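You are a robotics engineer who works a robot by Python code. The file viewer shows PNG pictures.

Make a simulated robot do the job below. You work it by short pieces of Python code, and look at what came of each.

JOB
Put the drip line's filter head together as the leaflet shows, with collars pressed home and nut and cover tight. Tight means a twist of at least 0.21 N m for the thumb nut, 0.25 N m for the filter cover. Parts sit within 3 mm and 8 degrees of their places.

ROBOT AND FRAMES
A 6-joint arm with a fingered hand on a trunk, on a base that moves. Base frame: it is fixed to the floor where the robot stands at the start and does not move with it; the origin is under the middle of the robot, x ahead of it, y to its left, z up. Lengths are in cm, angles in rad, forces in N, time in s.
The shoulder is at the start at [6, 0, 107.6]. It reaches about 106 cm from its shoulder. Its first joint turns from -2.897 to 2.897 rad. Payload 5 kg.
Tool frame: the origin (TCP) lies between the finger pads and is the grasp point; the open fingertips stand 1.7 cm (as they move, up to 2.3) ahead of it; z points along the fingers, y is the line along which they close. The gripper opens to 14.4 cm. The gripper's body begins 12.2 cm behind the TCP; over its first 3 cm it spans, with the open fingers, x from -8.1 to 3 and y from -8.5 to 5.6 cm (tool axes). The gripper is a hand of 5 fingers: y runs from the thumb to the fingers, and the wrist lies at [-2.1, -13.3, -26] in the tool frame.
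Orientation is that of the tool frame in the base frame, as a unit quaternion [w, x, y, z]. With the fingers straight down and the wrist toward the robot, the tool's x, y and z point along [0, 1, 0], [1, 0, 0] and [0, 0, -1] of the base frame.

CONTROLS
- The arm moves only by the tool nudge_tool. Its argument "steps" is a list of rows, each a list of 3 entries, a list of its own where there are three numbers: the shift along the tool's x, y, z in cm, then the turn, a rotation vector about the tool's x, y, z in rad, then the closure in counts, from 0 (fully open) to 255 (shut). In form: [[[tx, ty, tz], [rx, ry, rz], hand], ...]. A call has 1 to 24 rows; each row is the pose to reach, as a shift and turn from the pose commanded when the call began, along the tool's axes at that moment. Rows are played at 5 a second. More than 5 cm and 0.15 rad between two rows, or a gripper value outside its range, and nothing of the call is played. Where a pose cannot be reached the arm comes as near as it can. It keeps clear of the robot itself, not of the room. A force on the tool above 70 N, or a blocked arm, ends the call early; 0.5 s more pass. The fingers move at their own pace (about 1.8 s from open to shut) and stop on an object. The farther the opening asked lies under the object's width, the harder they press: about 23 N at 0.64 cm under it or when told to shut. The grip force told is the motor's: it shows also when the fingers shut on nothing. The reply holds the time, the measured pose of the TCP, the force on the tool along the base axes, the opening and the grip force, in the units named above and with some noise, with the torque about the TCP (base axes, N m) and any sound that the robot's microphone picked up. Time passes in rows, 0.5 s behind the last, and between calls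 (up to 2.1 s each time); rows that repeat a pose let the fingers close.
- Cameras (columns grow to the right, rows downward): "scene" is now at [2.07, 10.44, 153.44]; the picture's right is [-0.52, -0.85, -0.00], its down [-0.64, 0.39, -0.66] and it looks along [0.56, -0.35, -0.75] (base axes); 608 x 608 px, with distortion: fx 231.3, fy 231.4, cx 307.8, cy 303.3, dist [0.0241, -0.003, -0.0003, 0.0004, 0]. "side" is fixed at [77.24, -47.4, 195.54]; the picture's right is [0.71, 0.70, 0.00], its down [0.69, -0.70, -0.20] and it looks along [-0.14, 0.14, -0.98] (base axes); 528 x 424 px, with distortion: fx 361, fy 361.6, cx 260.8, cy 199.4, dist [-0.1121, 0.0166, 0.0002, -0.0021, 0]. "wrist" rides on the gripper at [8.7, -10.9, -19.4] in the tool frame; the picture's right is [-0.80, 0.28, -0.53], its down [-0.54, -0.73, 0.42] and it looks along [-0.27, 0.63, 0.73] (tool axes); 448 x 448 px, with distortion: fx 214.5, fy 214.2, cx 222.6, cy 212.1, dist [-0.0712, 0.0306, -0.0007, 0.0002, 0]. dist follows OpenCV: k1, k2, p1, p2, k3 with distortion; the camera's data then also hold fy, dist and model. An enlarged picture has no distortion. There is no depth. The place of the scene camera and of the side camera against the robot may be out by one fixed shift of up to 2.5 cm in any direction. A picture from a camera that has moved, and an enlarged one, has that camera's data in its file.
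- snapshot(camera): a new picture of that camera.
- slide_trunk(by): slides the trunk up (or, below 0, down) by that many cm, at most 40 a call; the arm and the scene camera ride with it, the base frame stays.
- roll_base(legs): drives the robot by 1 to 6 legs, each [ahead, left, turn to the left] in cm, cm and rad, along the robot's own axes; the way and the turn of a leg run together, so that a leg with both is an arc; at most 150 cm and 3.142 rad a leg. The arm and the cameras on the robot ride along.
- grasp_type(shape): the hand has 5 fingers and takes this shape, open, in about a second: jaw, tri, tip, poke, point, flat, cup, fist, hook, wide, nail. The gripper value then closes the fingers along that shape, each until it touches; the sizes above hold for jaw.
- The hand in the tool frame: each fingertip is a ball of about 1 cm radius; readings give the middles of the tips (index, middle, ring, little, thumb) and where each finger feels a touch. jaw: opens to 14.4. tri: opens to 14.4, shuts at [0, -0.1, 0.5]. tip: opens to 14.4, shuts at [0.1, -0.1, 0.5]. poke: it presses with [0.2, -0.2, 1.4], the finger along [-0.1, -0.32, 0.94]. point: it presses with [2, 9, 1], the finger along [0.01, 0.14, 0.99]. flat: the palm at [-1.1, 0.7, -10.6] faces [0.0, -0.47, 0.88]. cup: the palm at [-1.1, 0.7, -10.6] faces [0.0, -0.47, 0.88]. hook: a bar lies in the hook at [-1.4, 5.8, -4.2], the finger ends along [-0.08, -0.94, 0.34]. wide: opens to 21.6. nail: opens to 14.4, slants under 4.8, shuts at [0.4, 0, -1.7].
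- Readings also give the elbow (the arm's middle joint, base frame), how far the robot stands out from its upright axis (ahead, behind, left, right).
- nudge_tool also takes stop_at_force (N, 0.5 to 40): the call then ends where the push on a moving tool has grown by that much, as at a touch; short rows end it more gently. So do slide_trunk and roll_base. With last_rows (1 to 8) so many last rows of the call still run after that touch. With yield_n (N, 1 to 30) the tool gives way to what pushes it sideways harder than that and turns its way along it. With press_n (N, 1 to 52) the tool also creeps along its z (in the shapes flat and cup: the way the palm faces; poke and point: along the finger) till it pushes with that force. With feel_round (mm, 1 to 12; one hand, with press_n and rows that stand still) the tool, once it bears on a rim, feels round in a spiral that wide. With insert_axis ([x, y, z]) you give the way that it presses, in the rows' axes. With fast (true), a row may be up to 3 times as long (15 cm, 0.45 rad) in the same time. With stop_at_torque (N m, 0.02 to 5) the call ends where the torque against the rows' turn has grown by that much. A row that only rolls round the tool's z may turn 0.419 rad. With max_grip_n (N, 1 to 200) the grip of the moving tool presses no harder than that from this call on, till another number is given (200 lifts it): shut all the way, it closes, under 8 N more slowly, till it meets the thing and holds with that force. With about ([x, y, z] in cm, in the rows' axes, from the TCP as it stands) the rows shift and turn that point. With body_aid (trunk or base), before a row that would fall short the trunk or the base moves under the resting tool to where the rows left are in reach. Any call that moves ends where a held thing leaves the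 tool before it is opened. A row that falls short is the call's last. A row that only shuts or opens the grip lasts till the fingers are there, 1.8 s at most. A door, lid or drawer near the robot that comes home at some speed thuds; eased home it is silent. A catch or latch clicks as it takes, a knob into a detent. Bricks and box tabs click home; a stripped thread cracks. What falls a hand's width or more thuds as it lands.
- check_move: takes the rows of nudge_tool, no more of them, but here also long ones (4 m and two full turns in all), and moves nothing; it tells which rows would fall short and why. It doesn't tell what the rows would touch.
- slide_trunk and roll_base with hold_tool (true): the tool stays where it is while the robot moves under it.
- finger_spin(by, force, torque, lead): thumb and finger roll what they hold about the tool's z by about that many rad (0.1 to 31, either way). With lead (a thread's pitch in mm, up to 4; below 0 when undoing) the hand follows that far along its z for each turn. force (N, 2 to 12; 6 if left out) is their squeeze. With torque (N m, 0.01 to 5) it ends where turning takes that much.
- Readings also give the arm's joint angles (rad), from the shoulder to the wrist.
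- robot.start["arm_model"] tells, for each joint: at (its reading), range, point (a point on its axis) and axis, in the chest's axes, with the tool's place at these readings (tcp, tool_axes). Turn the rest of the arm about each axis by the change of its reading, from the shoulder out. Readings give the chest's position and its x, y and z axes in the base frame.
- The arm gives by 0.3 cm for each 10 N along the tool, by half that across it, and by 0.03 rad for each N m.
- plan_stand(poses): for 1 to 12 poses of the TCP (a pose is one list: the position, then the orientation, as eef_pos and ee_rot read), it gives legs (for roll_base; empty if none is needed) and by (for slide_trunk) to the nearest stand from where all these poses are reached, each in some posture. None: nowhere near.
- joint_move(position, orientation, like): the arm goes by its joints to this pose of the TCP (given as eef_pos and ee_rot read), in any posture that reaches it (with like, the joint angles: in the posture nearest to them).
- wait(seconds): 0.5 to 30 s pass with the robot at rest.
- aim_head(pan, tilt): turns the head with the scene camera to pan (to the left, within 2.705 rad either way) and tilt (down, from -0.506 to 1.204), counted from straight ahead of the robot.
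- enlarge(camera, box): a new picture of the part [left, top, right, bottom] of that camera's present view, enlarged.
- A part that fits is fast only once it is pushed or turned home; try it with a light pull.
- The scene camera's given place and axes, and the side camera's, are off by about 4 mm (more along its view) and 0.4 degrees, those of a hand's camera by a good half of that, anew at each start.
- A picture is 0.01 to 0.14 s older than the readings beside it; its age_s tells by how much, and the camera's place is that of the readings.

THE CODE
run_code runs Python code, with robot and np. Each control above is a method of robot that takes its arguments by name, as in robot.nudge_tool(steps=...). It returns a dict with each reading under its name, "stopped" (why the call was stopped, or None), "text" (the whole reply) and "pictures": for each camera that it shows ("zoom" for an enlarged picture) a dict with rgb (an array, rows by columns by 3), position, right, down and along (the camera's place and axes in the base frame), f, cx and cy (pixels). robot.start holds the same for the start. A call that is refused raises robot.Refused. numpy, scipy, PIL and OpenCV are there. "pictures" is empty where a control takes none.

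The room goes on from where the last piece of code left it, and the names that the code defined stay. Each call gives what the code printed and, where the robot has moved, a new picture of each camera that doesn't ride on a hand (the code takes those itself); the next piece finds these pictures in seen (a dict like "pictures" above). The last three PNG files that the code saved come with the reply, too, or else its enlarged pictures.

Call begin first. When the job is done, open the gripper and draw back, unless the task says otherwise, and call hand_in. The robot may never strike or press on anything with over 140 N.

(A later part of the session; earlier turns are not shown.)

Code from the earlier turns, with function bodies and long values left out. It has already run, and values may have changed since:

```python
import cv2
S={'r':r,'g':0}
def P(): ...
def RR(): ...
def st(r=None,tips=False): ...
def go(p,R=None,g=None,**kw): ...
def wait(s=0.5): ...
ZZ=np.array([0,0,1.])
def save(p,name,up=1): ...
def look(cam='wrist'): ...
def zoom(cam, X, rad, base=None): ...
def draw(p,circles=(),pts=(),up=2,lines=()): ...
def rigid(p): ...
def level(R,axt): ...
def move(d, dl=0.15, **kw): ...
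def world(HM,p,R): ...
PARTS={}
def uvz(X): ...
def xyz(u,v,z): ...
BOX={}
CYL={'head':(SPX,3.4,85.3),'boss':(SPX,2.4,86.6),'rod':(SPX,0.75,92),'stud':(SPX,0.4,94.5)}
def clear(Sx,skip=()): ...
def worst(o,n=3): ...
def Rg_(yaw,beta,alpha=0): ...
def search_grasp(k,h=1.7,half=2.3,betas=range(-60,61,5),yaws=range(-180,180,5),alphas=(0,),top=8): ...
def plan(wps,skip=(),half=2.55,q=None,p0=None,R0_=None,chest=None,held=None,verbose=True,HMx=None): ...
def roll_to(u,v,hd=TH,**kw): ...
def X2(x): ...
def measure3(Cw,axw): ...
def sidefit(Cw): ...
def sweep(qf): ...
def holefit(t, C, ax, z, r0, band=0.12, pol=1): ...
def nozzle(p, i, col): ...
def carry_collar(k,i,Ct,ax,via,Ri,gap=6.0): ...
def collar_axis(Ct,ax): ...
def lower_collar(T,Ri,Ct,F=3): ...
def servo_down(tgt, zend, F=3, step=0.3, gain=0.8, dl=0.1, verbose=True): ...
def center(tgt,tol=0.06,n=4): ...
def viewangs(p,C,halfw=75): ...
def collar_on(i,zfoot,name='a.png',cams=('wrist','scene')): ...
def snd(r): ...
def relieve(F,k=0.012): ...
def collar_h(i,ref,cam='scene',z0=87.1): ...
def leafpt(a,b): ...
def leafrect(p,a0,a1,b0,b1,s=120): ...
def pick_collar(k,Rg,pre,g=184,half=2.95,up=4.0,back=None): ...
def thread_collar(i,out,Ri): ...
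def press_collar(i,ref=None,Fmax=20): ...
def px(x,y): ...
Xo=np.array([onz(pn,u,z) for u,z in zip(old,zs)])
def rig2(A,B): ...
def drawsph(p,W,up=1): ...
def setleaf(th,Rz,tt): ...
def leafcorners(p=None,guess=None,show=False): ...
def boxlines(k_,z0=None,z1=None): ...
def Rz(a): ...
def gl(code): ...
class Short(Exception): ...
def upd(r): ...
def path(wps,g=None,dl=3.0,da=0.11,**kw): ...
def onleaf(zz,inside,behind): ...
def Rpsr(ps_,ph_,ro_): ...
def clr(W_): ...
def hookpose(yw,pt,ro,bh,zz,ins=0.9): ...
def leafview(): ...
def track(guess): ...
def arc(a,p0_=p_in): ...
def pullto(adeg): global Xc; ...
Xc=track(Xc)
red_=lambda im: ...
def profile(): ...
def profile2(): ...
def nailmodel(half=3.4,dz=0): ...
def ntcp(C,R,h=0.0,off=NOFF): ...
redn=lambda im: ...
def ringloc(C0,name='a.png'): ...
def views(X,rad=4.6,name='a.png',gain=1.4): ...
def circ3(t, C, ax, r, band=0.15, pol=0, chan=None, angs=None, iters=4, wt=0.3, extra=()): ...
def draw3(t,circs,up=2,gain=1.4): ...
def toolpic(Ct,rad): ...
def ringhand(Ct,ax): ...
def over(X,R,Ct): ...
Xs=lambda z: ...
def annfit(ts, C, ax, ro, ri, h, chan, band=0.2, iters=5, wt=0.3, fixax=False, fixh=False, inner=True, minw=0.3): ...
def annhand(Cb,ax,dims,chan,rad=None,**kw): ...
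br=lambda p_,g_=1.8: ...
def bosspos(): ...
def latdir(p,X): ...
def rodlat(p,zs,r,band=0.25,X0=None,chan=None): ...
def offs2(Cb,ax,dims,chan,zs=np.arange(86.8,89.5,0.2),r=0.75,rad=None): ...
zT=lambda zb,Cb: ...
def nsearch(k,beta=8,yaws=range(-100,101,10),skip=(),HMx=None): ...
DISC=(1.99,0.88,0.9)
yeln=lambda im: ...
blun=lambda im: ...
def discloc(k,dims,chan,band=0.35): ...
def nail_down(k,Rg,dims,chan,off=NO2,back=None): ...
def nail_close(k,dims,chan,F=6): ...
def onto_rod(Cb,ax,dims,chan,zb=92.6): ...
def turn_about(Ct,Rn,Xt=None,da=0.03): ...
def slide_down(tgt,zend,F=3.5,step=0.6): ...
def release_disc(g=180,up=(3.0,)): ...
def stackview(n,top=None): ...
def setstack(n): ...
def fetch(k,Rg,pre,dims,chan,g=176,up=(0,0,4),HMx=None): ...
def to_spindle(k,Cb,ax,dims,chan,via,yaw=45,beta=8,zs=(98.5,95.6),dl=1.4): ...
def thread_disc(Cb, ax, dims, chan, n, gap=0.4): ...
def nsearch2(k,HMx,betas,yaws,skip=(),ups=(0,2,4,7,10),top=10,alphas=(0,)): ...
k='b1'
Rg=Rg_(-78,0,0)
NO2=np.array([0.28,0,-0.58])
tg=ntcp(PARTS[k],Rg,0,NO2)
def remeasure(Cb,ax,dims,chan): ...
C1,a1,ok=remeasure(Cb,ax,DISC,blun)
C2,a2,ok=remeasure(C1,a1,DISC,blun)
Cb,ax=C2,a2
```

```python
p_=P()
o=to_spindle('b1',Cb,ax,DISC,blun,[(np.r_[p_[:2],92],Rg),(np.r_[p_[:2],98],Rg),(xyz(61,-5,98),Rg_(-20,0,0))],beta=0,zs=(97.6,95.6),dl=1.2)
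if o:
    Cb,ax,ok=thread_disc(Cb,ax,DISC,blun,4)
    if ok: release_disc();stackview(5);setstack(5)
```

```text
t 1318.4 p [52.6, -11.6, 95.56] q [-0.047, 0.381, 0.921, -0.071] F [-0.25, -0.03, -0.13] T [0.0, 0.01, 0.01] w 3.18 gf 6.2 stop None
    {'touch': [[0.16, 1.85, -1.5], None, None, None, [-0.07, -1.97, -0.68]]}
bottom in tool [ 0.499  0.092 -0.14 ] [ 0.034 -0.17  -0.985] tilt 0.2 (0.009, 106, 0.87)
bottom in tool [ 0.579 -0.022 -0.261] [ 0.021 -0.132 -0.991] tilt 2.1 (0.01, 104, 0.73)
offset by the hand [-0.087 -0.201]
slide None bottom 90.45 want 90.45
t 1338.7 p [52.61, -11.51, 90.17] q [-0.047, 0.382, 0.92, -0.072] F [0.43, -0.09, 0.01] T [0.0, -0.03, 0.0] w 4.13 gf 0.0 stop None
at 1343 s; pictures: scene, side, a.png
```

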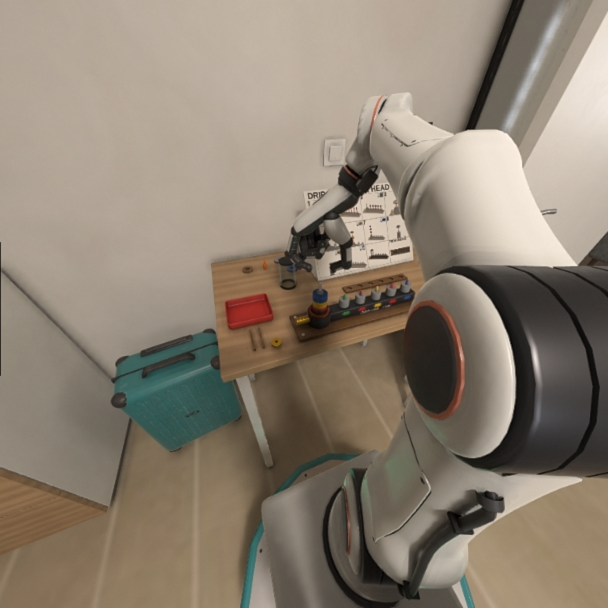

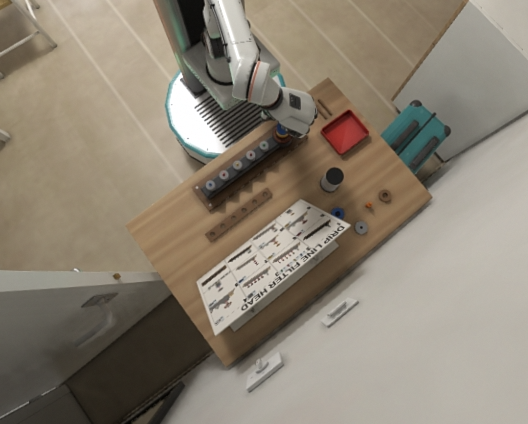

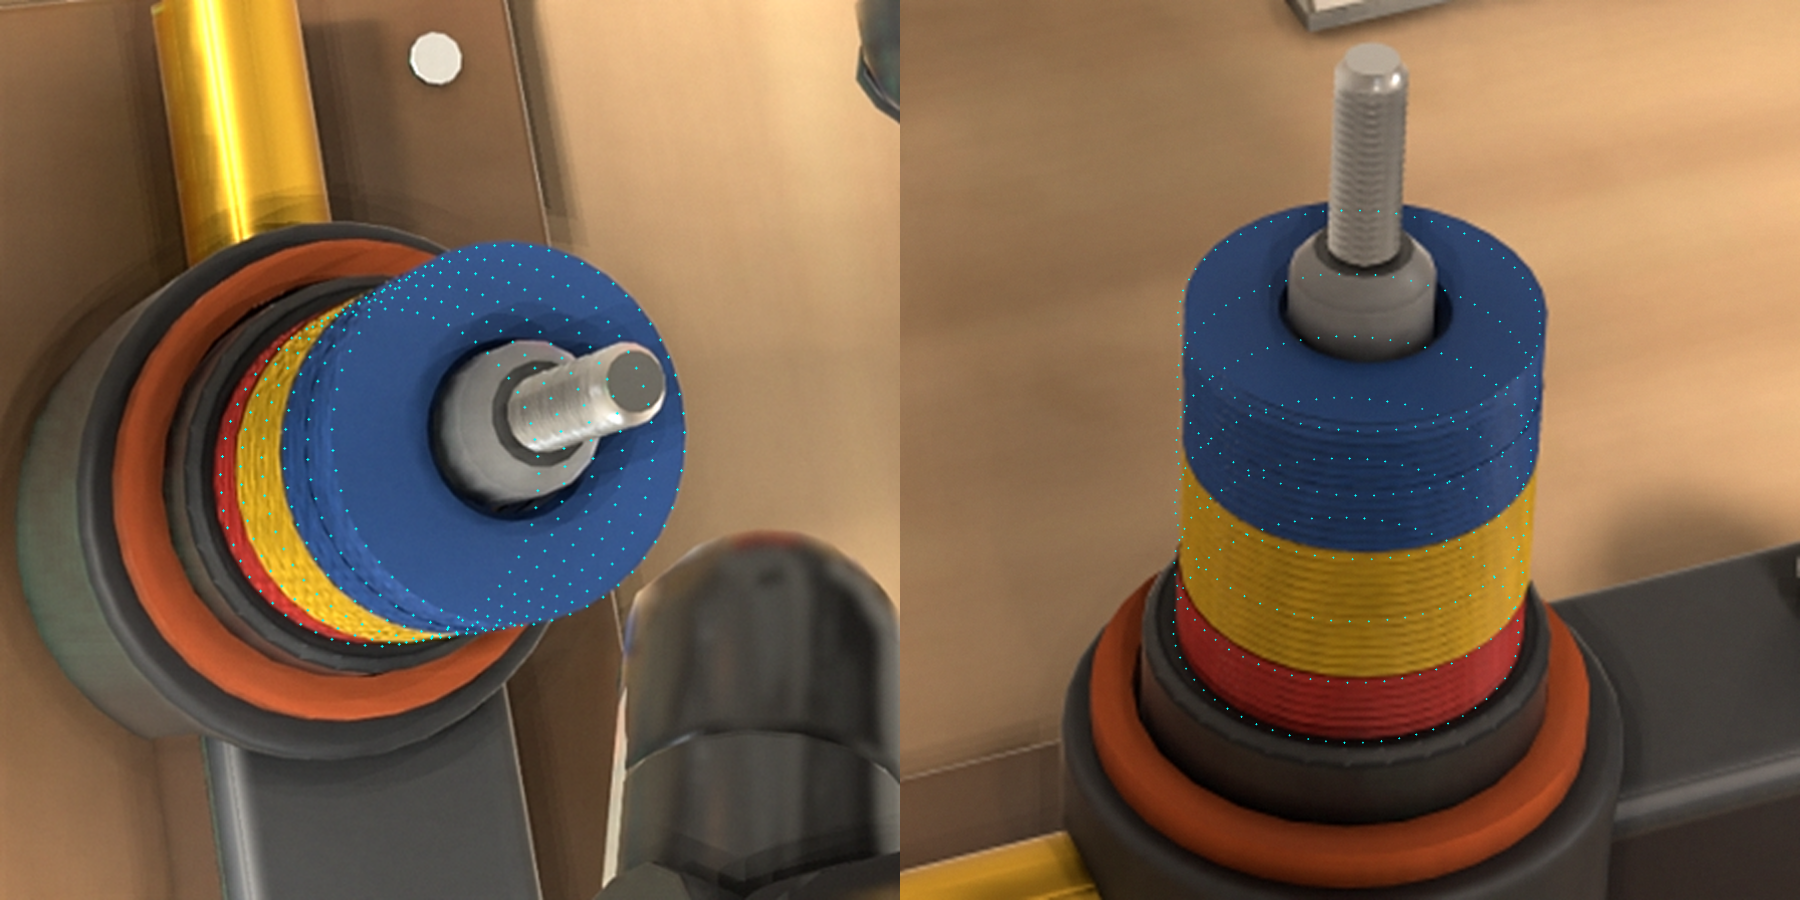

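```python
print({k_:uvz(PARTS[k_]).round(1) for k_ in ('b2','plate','orange','brown','cover')})
for k in ('b2','plate'):
    res=search_grasp(k,h=1.5,half=3.45,betas=range(-45,16,5),yaws=range(-120,121,6))
    if k=='plate':
        c2=CYL.pop('b2');res=search_grasp(k,h=1.5,half=3.45,betas=range(-45,16,5),yaws=range(-120,121,6));CYL['b2']=c2
    res.sort(key=lambda r:-r[0]);print(k)
    for r in res[:14]: print('  ',round(r[0],1),r[1:])
```

```text
{'b2': array([83.9, -5.6, 80. ]), 'plate': array([92. , -2.4, 80. ]), 'orange': array([87.9,  4. , 80. ]), 'brown': array([88.9, 10.4, 80. ]), 'cover': array([74.6, -1.3, 80. ])}
b2
   2.4 (-48, -30, 0, [('foot', 2.4), ('cover', 2.4), ('table', 2.5)])
   2.4 (-48, -35, 0, [('table', 2.4), ('foot', 2.4), ('cover', 2.5)])
   2.3 (-48, -25, 0, [('cover', 2.3), ('foot', 2.4), ('table', 2.6)])
   2.3 (-48, -40, 0, [('table', 2.3), ('orange', 2.4), ('foot', 2.4)])
   2.2 (-42, -40, 0, [('cover', 2.2), ('table', 2.3), ('foot', 2.7)])
   2.2 (-54, -35, 0, [('foot', 2.2), ('table', 2.4), ('orange', 2.8)])
   2.2 (-54, -30, 0, [('foot', 2.2), ('table', 2.5), ('cover', 2.8)])
   2.2 (-54, -25, 0, [('foot', 2.2), ('table', 2.6), ('cover', 2.7)])
   2.1 (-42, -35, 0, [('cover', 2.1), ('table', 2.4), ('foot', 2.7)])
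   2.1 (-42, -45, 0, [('orange', 2.1), ('table', 2.1), ('cover', 2.3)])
   2.1 (-42, -30, 0, [('cover', 2.1), ('table', 2.5), ('foot', 2.7)])
   2.0 (-54, -40, 0, [('orange', 2.0), ('foot', 2.2), ('table', 2.3)])
   2.0 (-48, -20, 0, [('leaflet', 2.0), ('cover', 2.2), ('foot', 2.4)])
   2.0 (-42, -25, 0, [('cover', 2.0), ('table', 2.6), ('foot', 2.7)])
plate
   2.7 (6, -20, 0, [('table', 2.7), ('wall', 2.7), ('orange', 3.7)])
   2.7 (12, -20, 0, [('wall', 2.7), ('table', 2.7), ('orange', 4.1)])
   2.6 (6, -25, 0, [('table', 2.6), ('wall', 2.8), ('orange', 3.1)])
   2.6 (12, -25, 0, [('table', 2.6), ('wall', 2.8), ('orange', 3.5)])
   2.6 (18, -25, 0, [('table', 2.6), ('wall', 2.7), ('orange', 4.0)])
   2.6 (24, -25, 0, [('table', 2.6), ('wall', 2.6), ('orange', 4.4)])
   2.5 (6, -15, 0, [('wall', 2.5), ('table', 2.7), ('orange', 4.2)])
   2.5 (6, -30, 0, [('table', 2.5), ('orange', 2.5), ('wall', 2.9)])
   2.5 (12, -30, 0, [('table', 2.5), ('orange', 3.0), ('wall', 3.0)])
   2.5 (18, -30, 0, [('table', 2.5), ('wall', 3.0), ('orange', 3.4)])
   2.5 (24, -30, 0, [('table', 2.5), ('wall', 3.0), ('orange', 3.8)])
   2.5 (30, -30, 0, [('table', 2.5), ('wall', 2.9), ('orange', 4.2)])
   2.5 (36, -30, 0, [('table', 2.5), ('wall', 2.9), ('orange', 3.6)])
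   2.5 (42, -30, 0, [('table', 2.5), ('wall', 3.0), ('orange', 3.1)])
at 1343 s; pictures: none, as the robot has not moved
```

```python
HN2=nailmodel(3.2);HW=np.vstack([HN2,[[-2.1,-13.3,-26,6.8]]])
def noff(b): return NO2+np.array([0,0,0.0])
res=[]
for b in range(-26,-9,4):
    for y in range(-66,-43,3):
        R=Rg_(y,b,0);t=ntcp(PARTS['b2'],R,0.12,NO2);o=clear(world(HW,t,R),skip=('b2','table'));m0=min(o.values());best=None
        if m0<0.7: continue
        for du in (-0.3,-0.15,0,0.15):
            for dv in (0,0.15,0.3,0.45):
                m=min(min(clear(world(HW,t+xyz(du*max(h-1.5,0),dv*max(h-1.5,0),h),R),skip=('b2','table')).values()) for h in (1.5,3,5,7,9,12,15))
                if best is None or m>best[0]: best=(m,du,dv)
        res.append((round(min(m0,best[0]),2),y,b,best[1:],worst(o)))
res.sort(key=lambda r:-r[0])
for r in res[:14]: print(r)
```

```text
(np.float64(1.45), -54, -26, (0, 0.3), [('foot', 1.5), ('cover', 1.5), ('orange', 3.2)])
(np.float64(1.39), -54, -22, (0, 0.3), [('cover', 1.4), ('foot', 1.4), ('leaflet', 2.5)])
(np.float64(1.26), -57, -26, (0, 0.3), [('foot', 1.3), ('cover', 1.8), ('orange', 3.0)])
(np.float64(1.25), -54, -18, (0, 0.45), [('cover', 1.3), ('foot', 1.4), ('leaflet', 1.8)])
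(np.float64(1.22), -57, -22, (0, 0.45), [('foot', 1.2), ('cover', 1.7), ('leaflet', 2.4)])
(np.float64(1.19), -51, -26, (0, 0.15), [('cover', 1.2), ('foot', 1.7), ('leaflet', 3.4)])
(np.float64(1.16), -57, -18, (0.15, 0.45), [('foot', 1.2), ('cover', 1.6), ('leaflet', 1.7)])
(np.float64(1.09), -51, -22, (0, 0.3), [('cover', 1.1), ('foot', 1.6), ('leaflet', 2.6)])
(np.float64(1.07), -60, -26, (0, 0.45), [('foot', 1.1), ('cover', 2.1), ('orange', 2.8)])
(np.float64(1.04), -60, -22, (0.15, 0.45), [('foot', 1.0), ('cover', 2.0), ('leaflet', 2.3)])
(np.float64(1.01), -60, -18, (0.15, 0.45), [('foot', 1.0), ('leaflet', 1.6), ('cover', 1.9)])
(np.float64(0.99), -51, -18, (0, 0.3), [('cover', 1.0), ('foot', 1.6), ('leaflet', 1.9)])
(np.float64(0.91), -48, -26, (0, 0.15), [('cover', 0.9), ('foot', 1.9), ('leaflet', 3.5)])
(np.float64(0.9), -63, -26, (-0.15, 0.45), [('foot', 0.9), ('cover', 2.5), ('orange', 2.6)])
at 1343 s; pictures: none, as the robot has not moved
```

```python
move([0,0,3],dl=1.0);r=upd(robot.slide_trunk(by=6,hold_tool=True));r=roll_to(11,2.5)
k='b2';Rg=Rg_(-55,-19,0);tg=ntcp(PARTS[k],Rg,0.12,NO2);DIRB=xyz(0.05,0.4,1)
pre=[(xyz(68,3,101),Rg_(0,-8,0)),(tg+[0,0,1.5]+DIRB*17+xyz(-3,0,0),Rg),(tg+[0,0,1.5]+DIRB*11,Rg),(tg+[0,0,1.5]+DIRB*3,Rg)]
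ok=plan(pre+[(tg+[0,0,1.5],Rg),(tg+[0,0,0.5],Rg)],HMx=HN2,skip=(k,))
if ok:
    path(pre[:3],g=180,dl=2.0);r=go(*pre[3],dl=0.7,stop_at_force=3);wait(.5);st(tips=True)
    C_=discloc(k,DISC,blun);im0=S['im'];pw=rigid(look('wrist'));c,hs,RL=BOX['foot'];cl,hl,Rl=BOX['leaflet']
    L=[(c+RL@(hs*[-1,1,1]),c+RL@(hs*[1,1,1])),(cl+Rl@(hl*[0,1,-1]),cl+Rl@(hl*[0,1,1]))]
    pa=zoom('side',PARTS[k]+[0,0,4],13);cv_=CYL['cover']
    cs=[(np.r_[cv_[0][:2],z],cv_[1]) for z in (80.02,89.8)]
    save(np.hstack([cv2.resize(draw(br(pw,1.3),cs,lines=L),(880,880)),cv2.resize(draw(br(pa,1.3),cs,lines=L),(1096,880))]),'a.png');save(im0,'b.png')
```

```text
[10.92, 0.97, -0.127] [10.7    2.385  0.   ] None [11.01, 1.15, 87.68]
0 ok  err 0.0 step 0.16 J6 1.07 marg 0.79 hand [('stud', 7.9), ('rod', 10.0), ('stack', 10.6)] arm [('table', 19.9), ('plateB', 23.2)] [ 0.   -0.2   1.77 -0.33  1.07 -0.45]
1 ok  err 0.0 step 0.13 J6 1.08 marg 0.82 hand [('leaflet', 7.7), ('cover', 9.6), ('wall', 11.1)] arm [('wall', 16.3), ('table', 18.4)] [-0.2   0.52  0.97 -1.3   1.87  0.3 ]
2 ok  err 0.0 step 0.04 J6 1.71 marg 0.96 hand [('leaflet', 3.9), ('cover', 5.6), ('wall', 8.4)] arm [('wall', 13.6), ('stud', 16.9)] [-0.15  0.58  1.03 -1.23  1.71  0.42]
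3 ok  err 0.0 step 0.05 J6 1.47 marg 1.04 hand [('leaflet', 1.5), ('cover', 1.9), ('table', 4.6)] arm [('wall', 13.7), ('cover', 14.8)] [-0.11  0.56  1.25 -1.17  1.47  0.62]
4 ok  err 0.0 step 0.04 J6 1.39 marg 1.24 hand [('leaflet', 1.4), ('cover', 1.4), ('table', 1.6)] arm [('cover', 11.6), ('wall', 14.1)] [-0.09  0.57  1.31 -1.15  1.39  0.68]
5 ok  err 0.0 step 0.02 J6 1.38 marg 1.24 hand [('table', 0.6), ('cover', 1.4), ('foot', 1.6)] arm [('cover', 10.7), ('wall', 14.2)] [-0.09  0.58  1.32 -1.15  1.38  0.7 ]
t 1355.4 p [82.22, -15.26, 84.32] q [0.051, 0.941, 0.297, -0.156] F [-0.32, 0.06, 0.12] T [0.0, -0.01, -0.03] w 4.19 gf 0.0 stop None
    tips [[0.24, 3.12, -1.59], [-1.16, -0.62, -6.68], [-3.46, -0.99, -7.9], [-5.11, -1.16, -8.79], [0.19, -3.38, -1.8]] J [-0.112, 0.559, 0.0, 1.251, -1.173, 1.478, 0.621]
loc [ 82.447 -16.509  80.02 ] (0.005, 86, 1.0)
at 1355 s; pictures: scene, side, a.png, b.png
```

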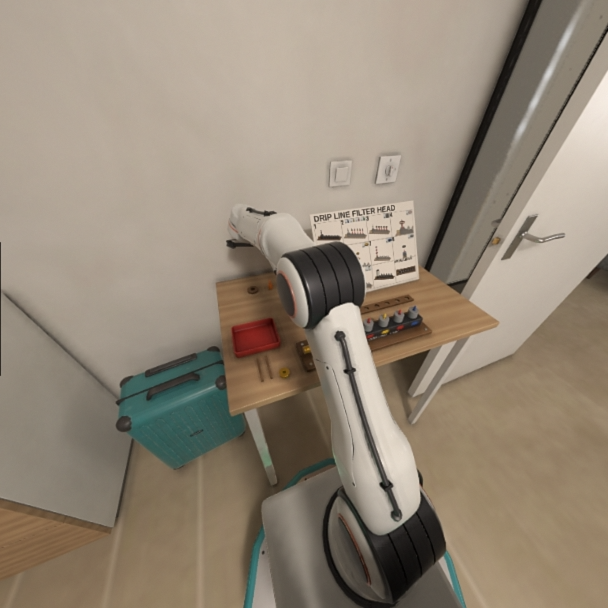

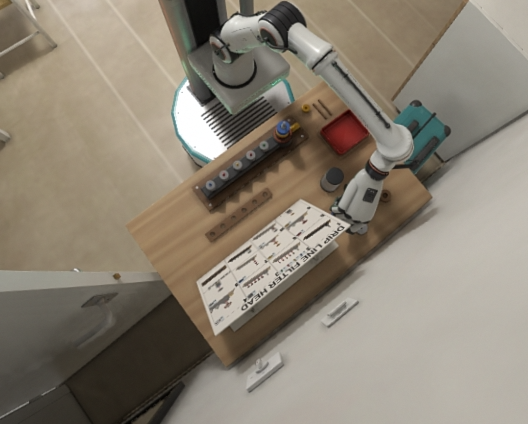

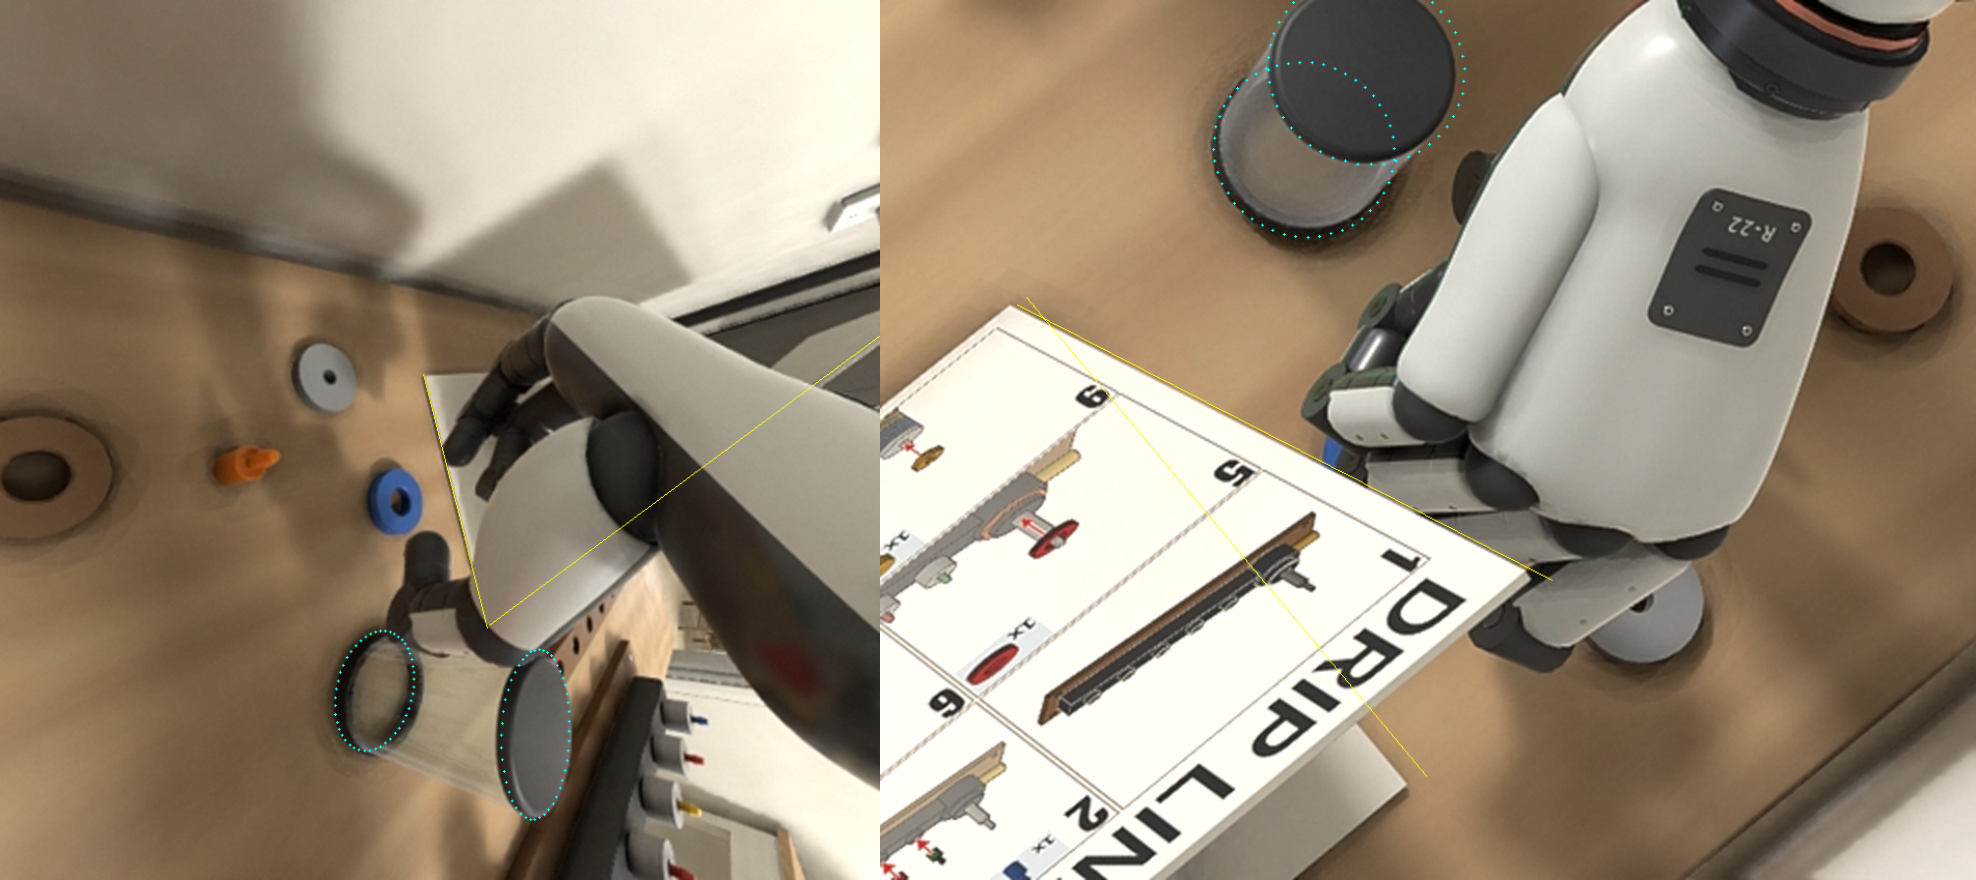

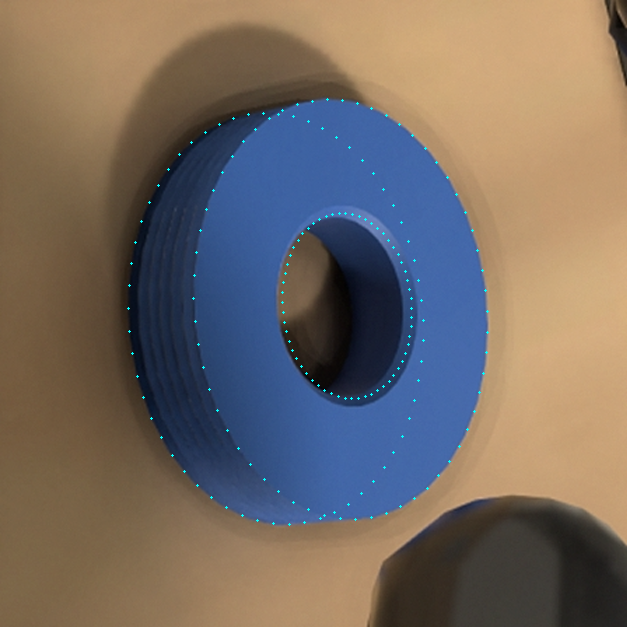

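```python
def boff(R): return np.array([0.27,0,-1.7])+1.2*(R.T@(-ZZ))
PARTS[k]=C_;ob=boff(Rg);tg=ntcp(C_,Rg,0,ob)
print(ob,worst(clear(world(HN2,tg,Rg),skip=(k,'table'))),worst(clear(world(HN2,tg+[0,0,1.3],Rg),skip=(k,'table'))))
if nail_down(k,Rg,DISC,blun,off=ob):
    Cb,ax=nail_close(k,DISC,blun);Cb,ax,ok=remeasure(Cb,ax,DISC,blun)
else: st(tips=True)
Xc=track(Xc);print(np.array([uvz(a-b)[:2] for a,b in zip(Xc,Xo)]).round(1).tolist())
```

```text
[ 0.661  0.    -0.565] [('foot', 1.1), ('cover', 1.1), ('leaflet', 1.6)] [('leaflet', 1.1), ('cover', 1.1), ('foot', 2.0)]
loc [ 82.447 -16.508  80.02 ] (0.005, 86, 1.0)
loc [ 82.487 -16.492  80.02 ] (0.009, 83, 0.98)
down: z-tg 0.01 [0.16, 0.29, 0.7] None [-0.106  0.037]
t 1367.1 p [81.73, -16.93, 79.68] q [0.052, 0.94, 0.297, -0.157] F [-0.57, -0.4, 2.71] T [0.01, -0.04, 0.04] w 3.4 gf 5.0 stop None
    {'touch': [[0.4, 2.06, -1.2], None, None, None, [0.42, -1.93, -1.39]]}
    tips [[0.28, 2.68, -1.58], [-1.27, -0.36, -8.08], [-3.67, -0.85, -9.05], [-5.15, -0.91, -9.81], [0.33, -2.83, -1.84]] J [-0.086, 0.572, 0.0, 1.344, -1.157, 1.36, 0.724]
bottom in tool [ 0.747 -0.037 -0.562] [-0.33   0.008 -0.944] tilt 0.3 (0.005, 69, 0.96)
t 1369.4 p [81.8, -16.98, 80.98] q [0.052, 0.94, 0.297, -0.157] F [0.12, 0.12, 0.05] T [-0.01, 0.0, -0.01] w 3.2 gf 3.1 stop None
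    {'touch': [[0.33, 1.82, -1.34], None, None, None, [0.06, -1.94, -0.82]]}
bottom in tool [ 0.814 -0.034 -0.242] [-0.247 -0.086 -0.965] tilt 7.0 (0.006, 71, 0.94)
bottom in tool [ 0.775  0.007 -0.166] [-0.241 -0.105 -0.965] tilt 8.0 (0.012, 110, 0.79)
[[0.9, 0.1], [0.8, -2.2], [-0.1, -0.4]]
at 1369 s; pictures: scene, side, a.png
```

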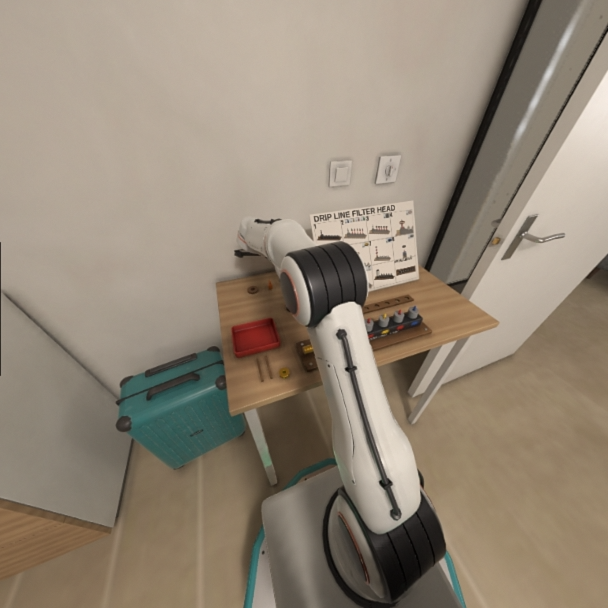

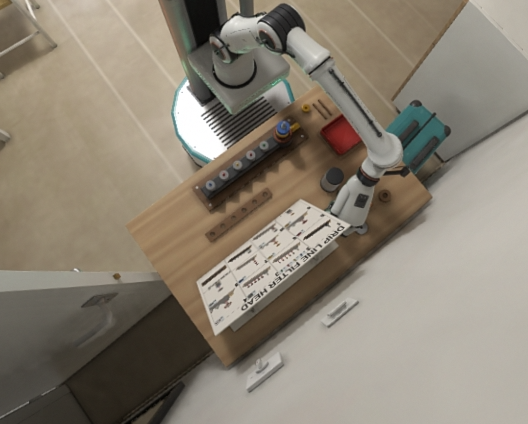

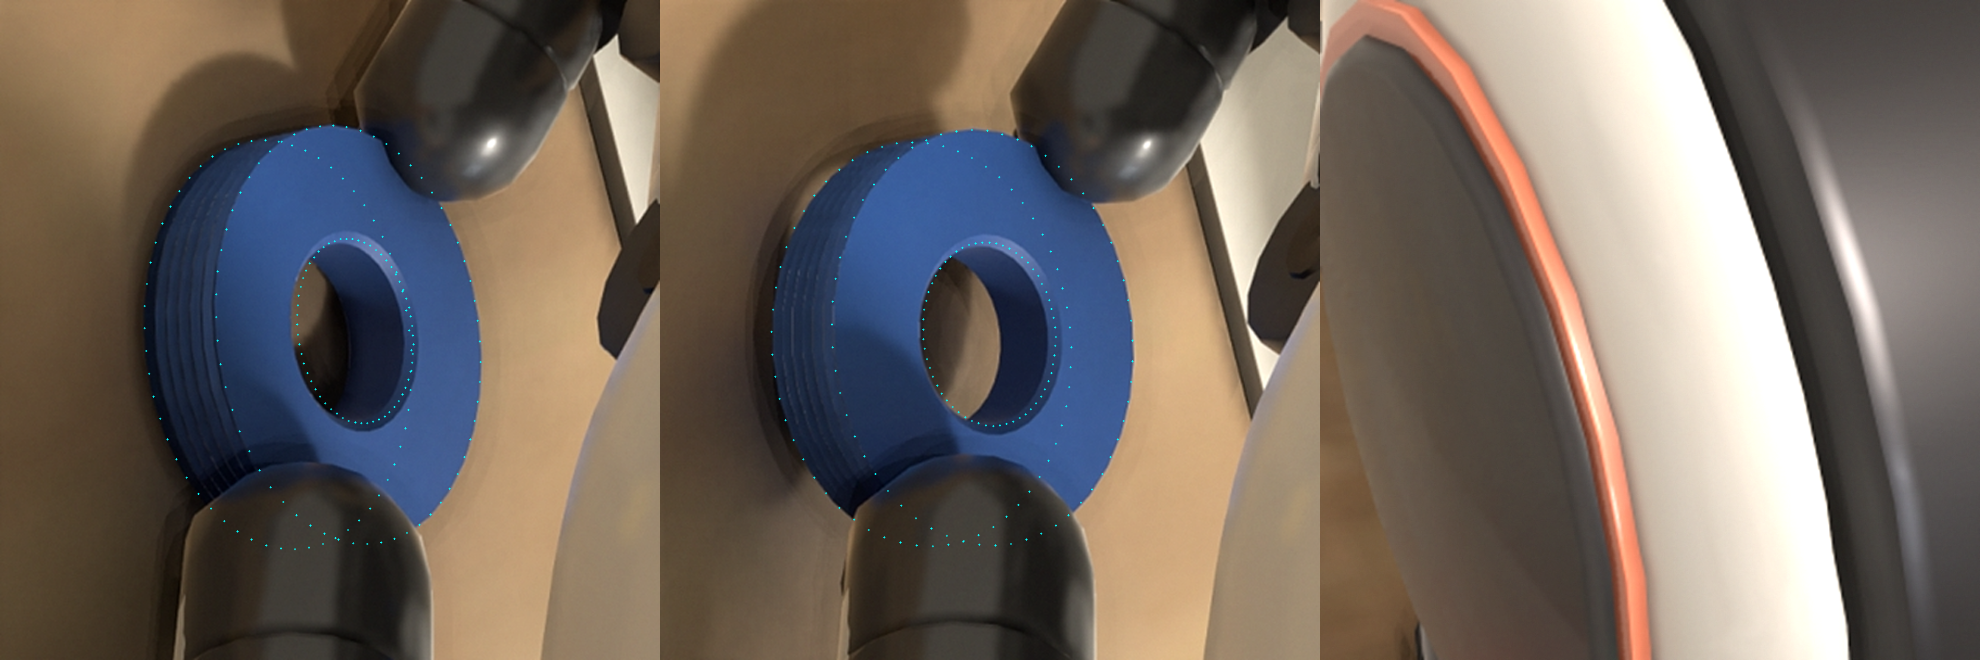

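```python
Xc[1]=Xo[1]+xyz(0.8,-0.4,0)
wait(2);st();C1,a1,ok=remeasure(Cb,ax,DISC,blun)
move([0,0,0.7],dl=0.35);move([0,0,-0.7],dl=0.35);move([0,0,0.5],dl=0.5);wait(2);st();Cb,ax,ok=remeasure(C1,a1,DISC,blun);save(S['im'],'a.png')
```

```text
t 1371.4 p [81.8, -16.99, 80.98] q [0.052, 0.94, 0.297, -0.157] F [0.05, -0.17, 0.09] T [-0.04, 0.03, -0.01] w 3.2 gf 2.8 stop None
    {'touch': [[0.31, 1.79, -1.28], None, None, None, [0.11, -2.01, -0.78]]}
bottom in tool [ 0.771  0.025 -0.142] [-0.24  -0.106 -0.965] tilt 8.1 (0.014, 110, 0.79)
t 1375.5 p [81.83, -16.96, 81.3] q [0.052, 0.94, 0.297, -0.157] F [-0.06, 0.14, 0.03] T [0.01, 0.01, 0.0] w 3.2 gf 3.4 stop None
    {'touch': [[0.31, 1.8, -1.36], None, None, None, [0.07, -2.01, -0.73]]}
bottom in tool [0.662 0.166 0.093] [-0.212 -0.108 -0.971] tilt 9.3 (0.019, 112, 0.75)
at 1376 s; pictures: scene, side, a.png
```

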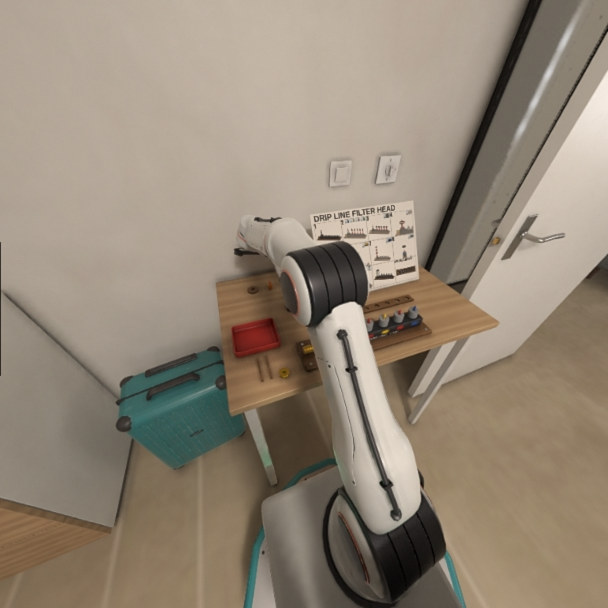

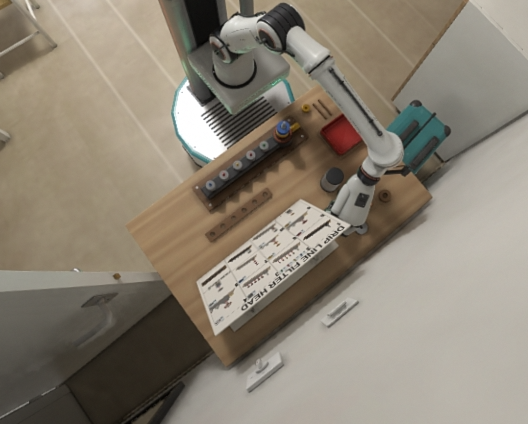

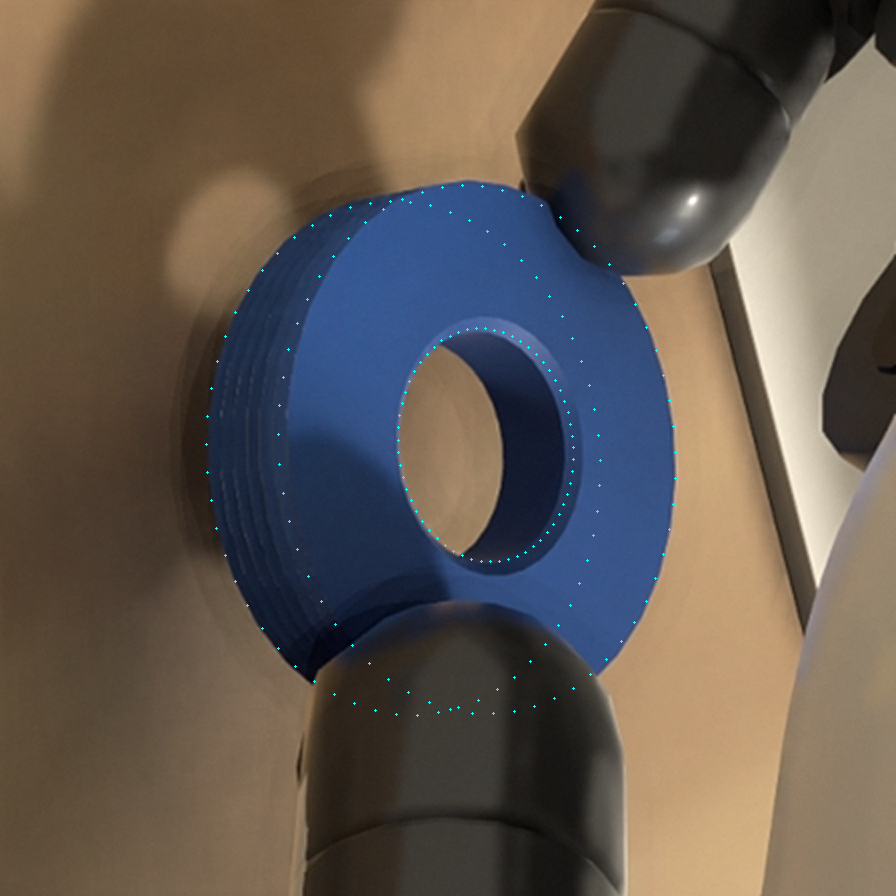

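```python
Cb,ax=annhand(np.array([0.8,-0.03,-0.24]),np.array([-0.24,-0.1,-0.965]),DISC,blun,inner=False)
t0=np.r_[P()[:2],tg[2]+1.5];CYL.pop('b2',None)
via=[(t0+DIRB*3,Rg),(t0+DIRB*11,Rg),(t0+DIRB*15+xyz(-4,1,0),Rg),(xyz(68,3,98),Rg_(0,-17,0))]
print(plan(via,HMx=nailmodel(2.7),skip=('table',)))
Ri=level(Rg_(45,-17,0),ax);print(worst(clear(world(nailmodel(3.15),over(Xs(91.4),Ri,Cb),Ri)),5))
r=path(via[:2],dl=0.7);wait(.5);st()
if not r['stopped'] and S['r']['gripper_width']>2.8:
    o=to_spindle('b2',Cb,ax,DISC,blun,via[2:],beta=-17,zs=(97.6,95.8),dl=1.1)
    Cb,ax=annhand(Cb,ax,DISC,blun,inner=False,band=0.3);views(Xs(95),4.5)
```

```text
bottom in tool [ 0.788  0.006 -0.177] [-0.243 -0.08  -0.967] tilt 6.9 (0.006, 69, 0.97)
0 ok  err 0.0 step 0.04 J6 1.43 marg 1.23 hand [('leaflet', 1.0), ('cover', 1.6), ('table', 3.1)] arm [('cover', 13.1), ('wall', 14.3)] [-0.1   0.55  1.26 -1.16  1.47  0.62]
1 ok  err 0.0 step 0.05 J6 1.51 marg 1.01 hand [('leaflet', 1.5), ('cover', 2.0), ('table', 6.2)] arm [('wall', 13.9), ('cover', 16.4)] [-0.15  0.57  1.05 -1.23  1.71  0.42]
2 ok  err 0.0 step 0.03 J6 1.73 marg 1.03 hand [('leaflet', 4.6), ('cover', 5.7), ('wall', 9.6)] arm [('wall', 14.8), ('stud', 17.9)] [-0.2   0.46  1.11 -1.27  1.8   0.4 ]
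3 ok  err 0.0 step 0.11 J6 0.98 marg 0.69 hand [('cover', 7.4), ('leaflet', 8.2), ('stud', 11.3)] arm [('table', 19.2), ('wall', 19.7)] [-0.11 -0.22  1.87 -0.56  0.98 -0.25]
True
[('stack', 1.1), ('stud', 1.2), ('rod', 1.4), ('boss', 5.2), ('d0n', 5.5)]
t 1380.1 p [83.14, -12.76, 92.22] q [0.049, 0.94, 0.298, -0.159] F [0.24, 0.16, 0.08] T [-0.01, 0.0, -0.03] w 3.2 gf 3.0 stop None
    {'touch': [[0.25, 1.74, -1.34], None, None, None, [-0.02, -2.01, -0.79]]}
t 1390.9 p [52.72, -11.64, 95.8] q [0.097, 0.375, 0.918, -0.081] F [0.09, -0.12, 0.13] T [0.0, 0.0, 0.03] w 2.95 gf 2.9 stop None
    {'touch': [[0.56, 2.03, -0.61], None, None, None, [0.76, -2.01, -0.71]]}
bottom in tool [ 1.619 -1.262 -2.561] [ 0.159 -0.83  -0.535] tilt 57.1 (0.022, 58, 0.66)
at 1391 s; pictures: scene, side, a.png
```

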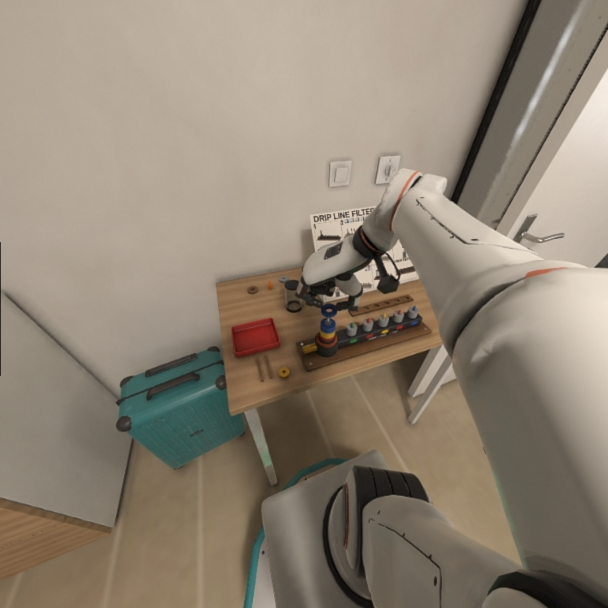

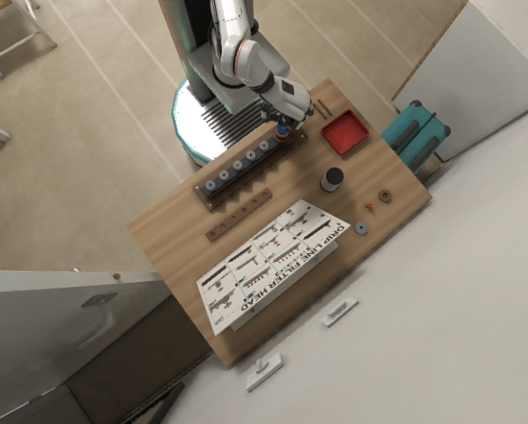

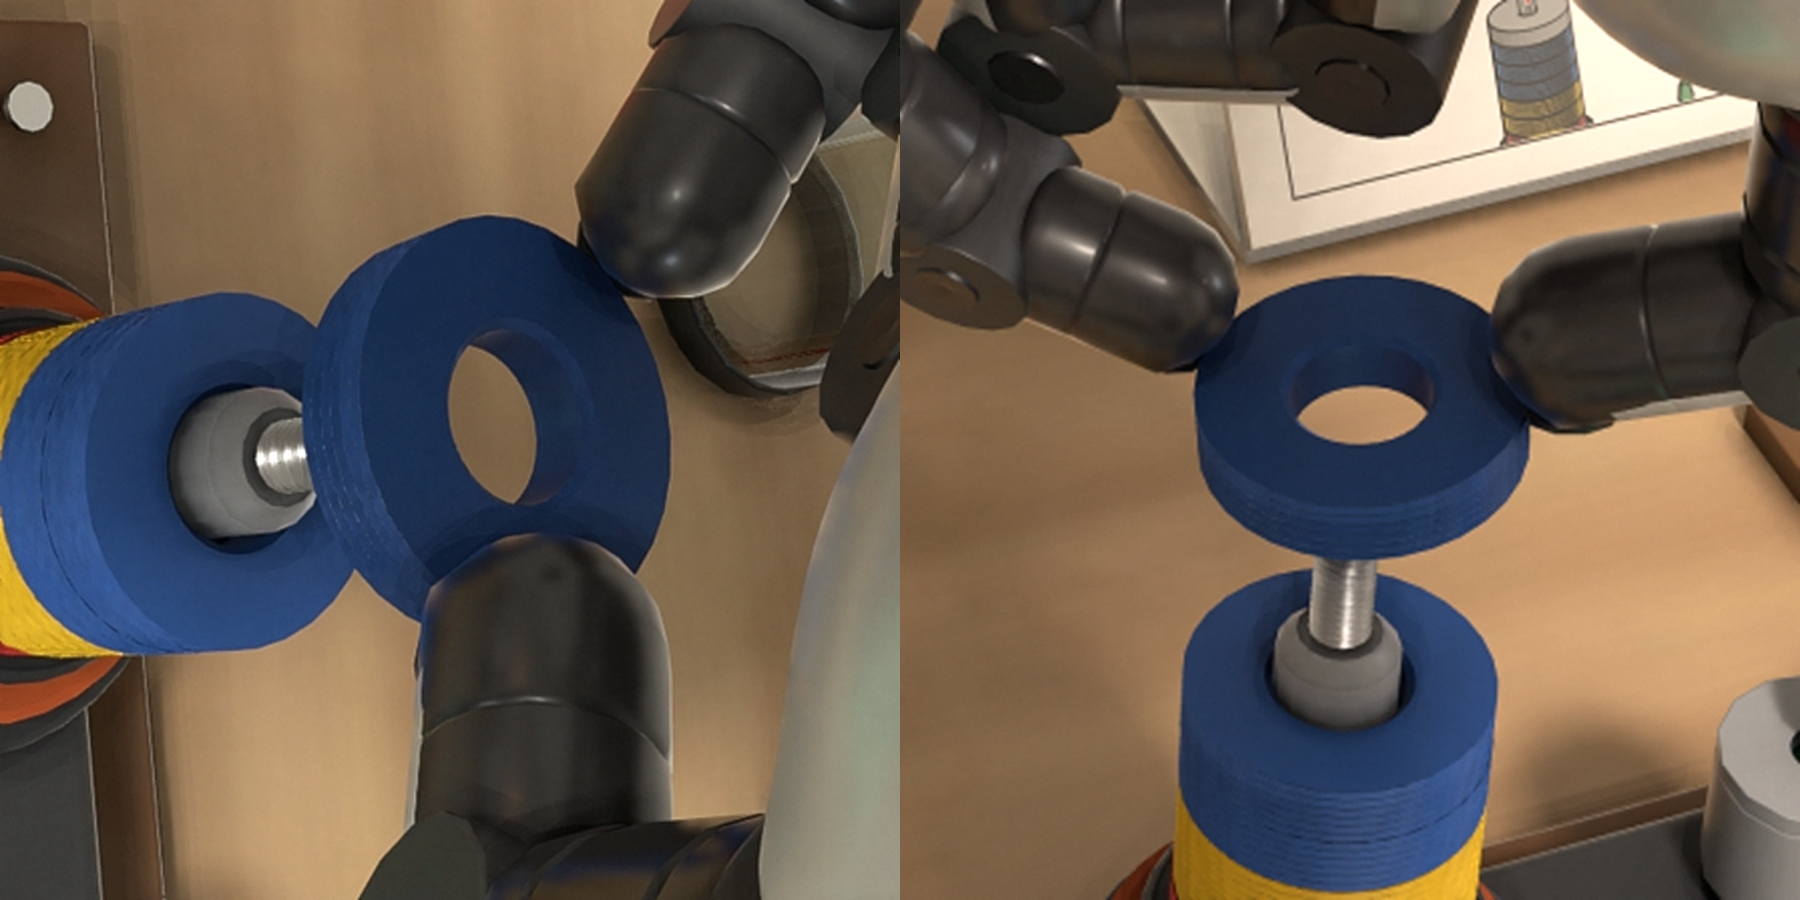

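```python
Cb0=np.array([0.8,0,0.1]);a0=np.array([-0.12,0.0,-0.99]);a0/=np.linalg.norm(a0)
Cw=P()+RR()@Cb0;aw=RR()@a0
pw=rigid(zoom('wrist',Cw+[0,0,.4],3.4));pb=zoom('scene',Cw+[0,0,.4],3.6)
C1,a1,e1=annfit(pw,Cw,aw,*DISC,blun,band=0.3,iters=7,wt=1);C2,a2,e2=annfit(pb,Cw,aw,*DISC,blun,band=0.3,iters=7,wt=1)
C3,a3,e3=annfit([pw,pb],(C1+C2)/2,a1+a2,*DISC,blun,band=0.2,iters=5,wt=1)
for C_,a_,e_ in ((C1,a1,e1),(C2,a2,e2),(C3,a3,e3)): print(C_-Xs(94.45),a_,e_,'tool',RR().T@(C_-P()),RR().T@a_)
save(np.hstack([cv2.resize(draw3(p_,[(C_,a_,1.99),(C_+a_*.9,a_,1.99),(C_+a_*.9,a_,.88)],gain=1.7),(900,900)) for p_,C_,a_ in ((pw,C1,a1),(pb,C2,a2))]),'a.png')
```

```text
[0.153 0.065 0.6  ] [-0.063  0.093  0.994] (0.015, 105, 0.8) tool [0.809 0.233 0.557] [-0.131 -0.054 -0.99 ]
[ 0.249 -0.332  0.295] [0.002 0.105 0.994] (0.011, 117, 0.67) tool [0.548 0.043 0.951] [-0.168 -0.    -0.986]
[-0.082  0.07   0.804] [-0.024  0.099  0.995] (0.037, 191, 0.51) tool [0.927 0.055 0.331] [-0.154 -0.022 -0.988]
at 1391 s; pictures: a.png
```

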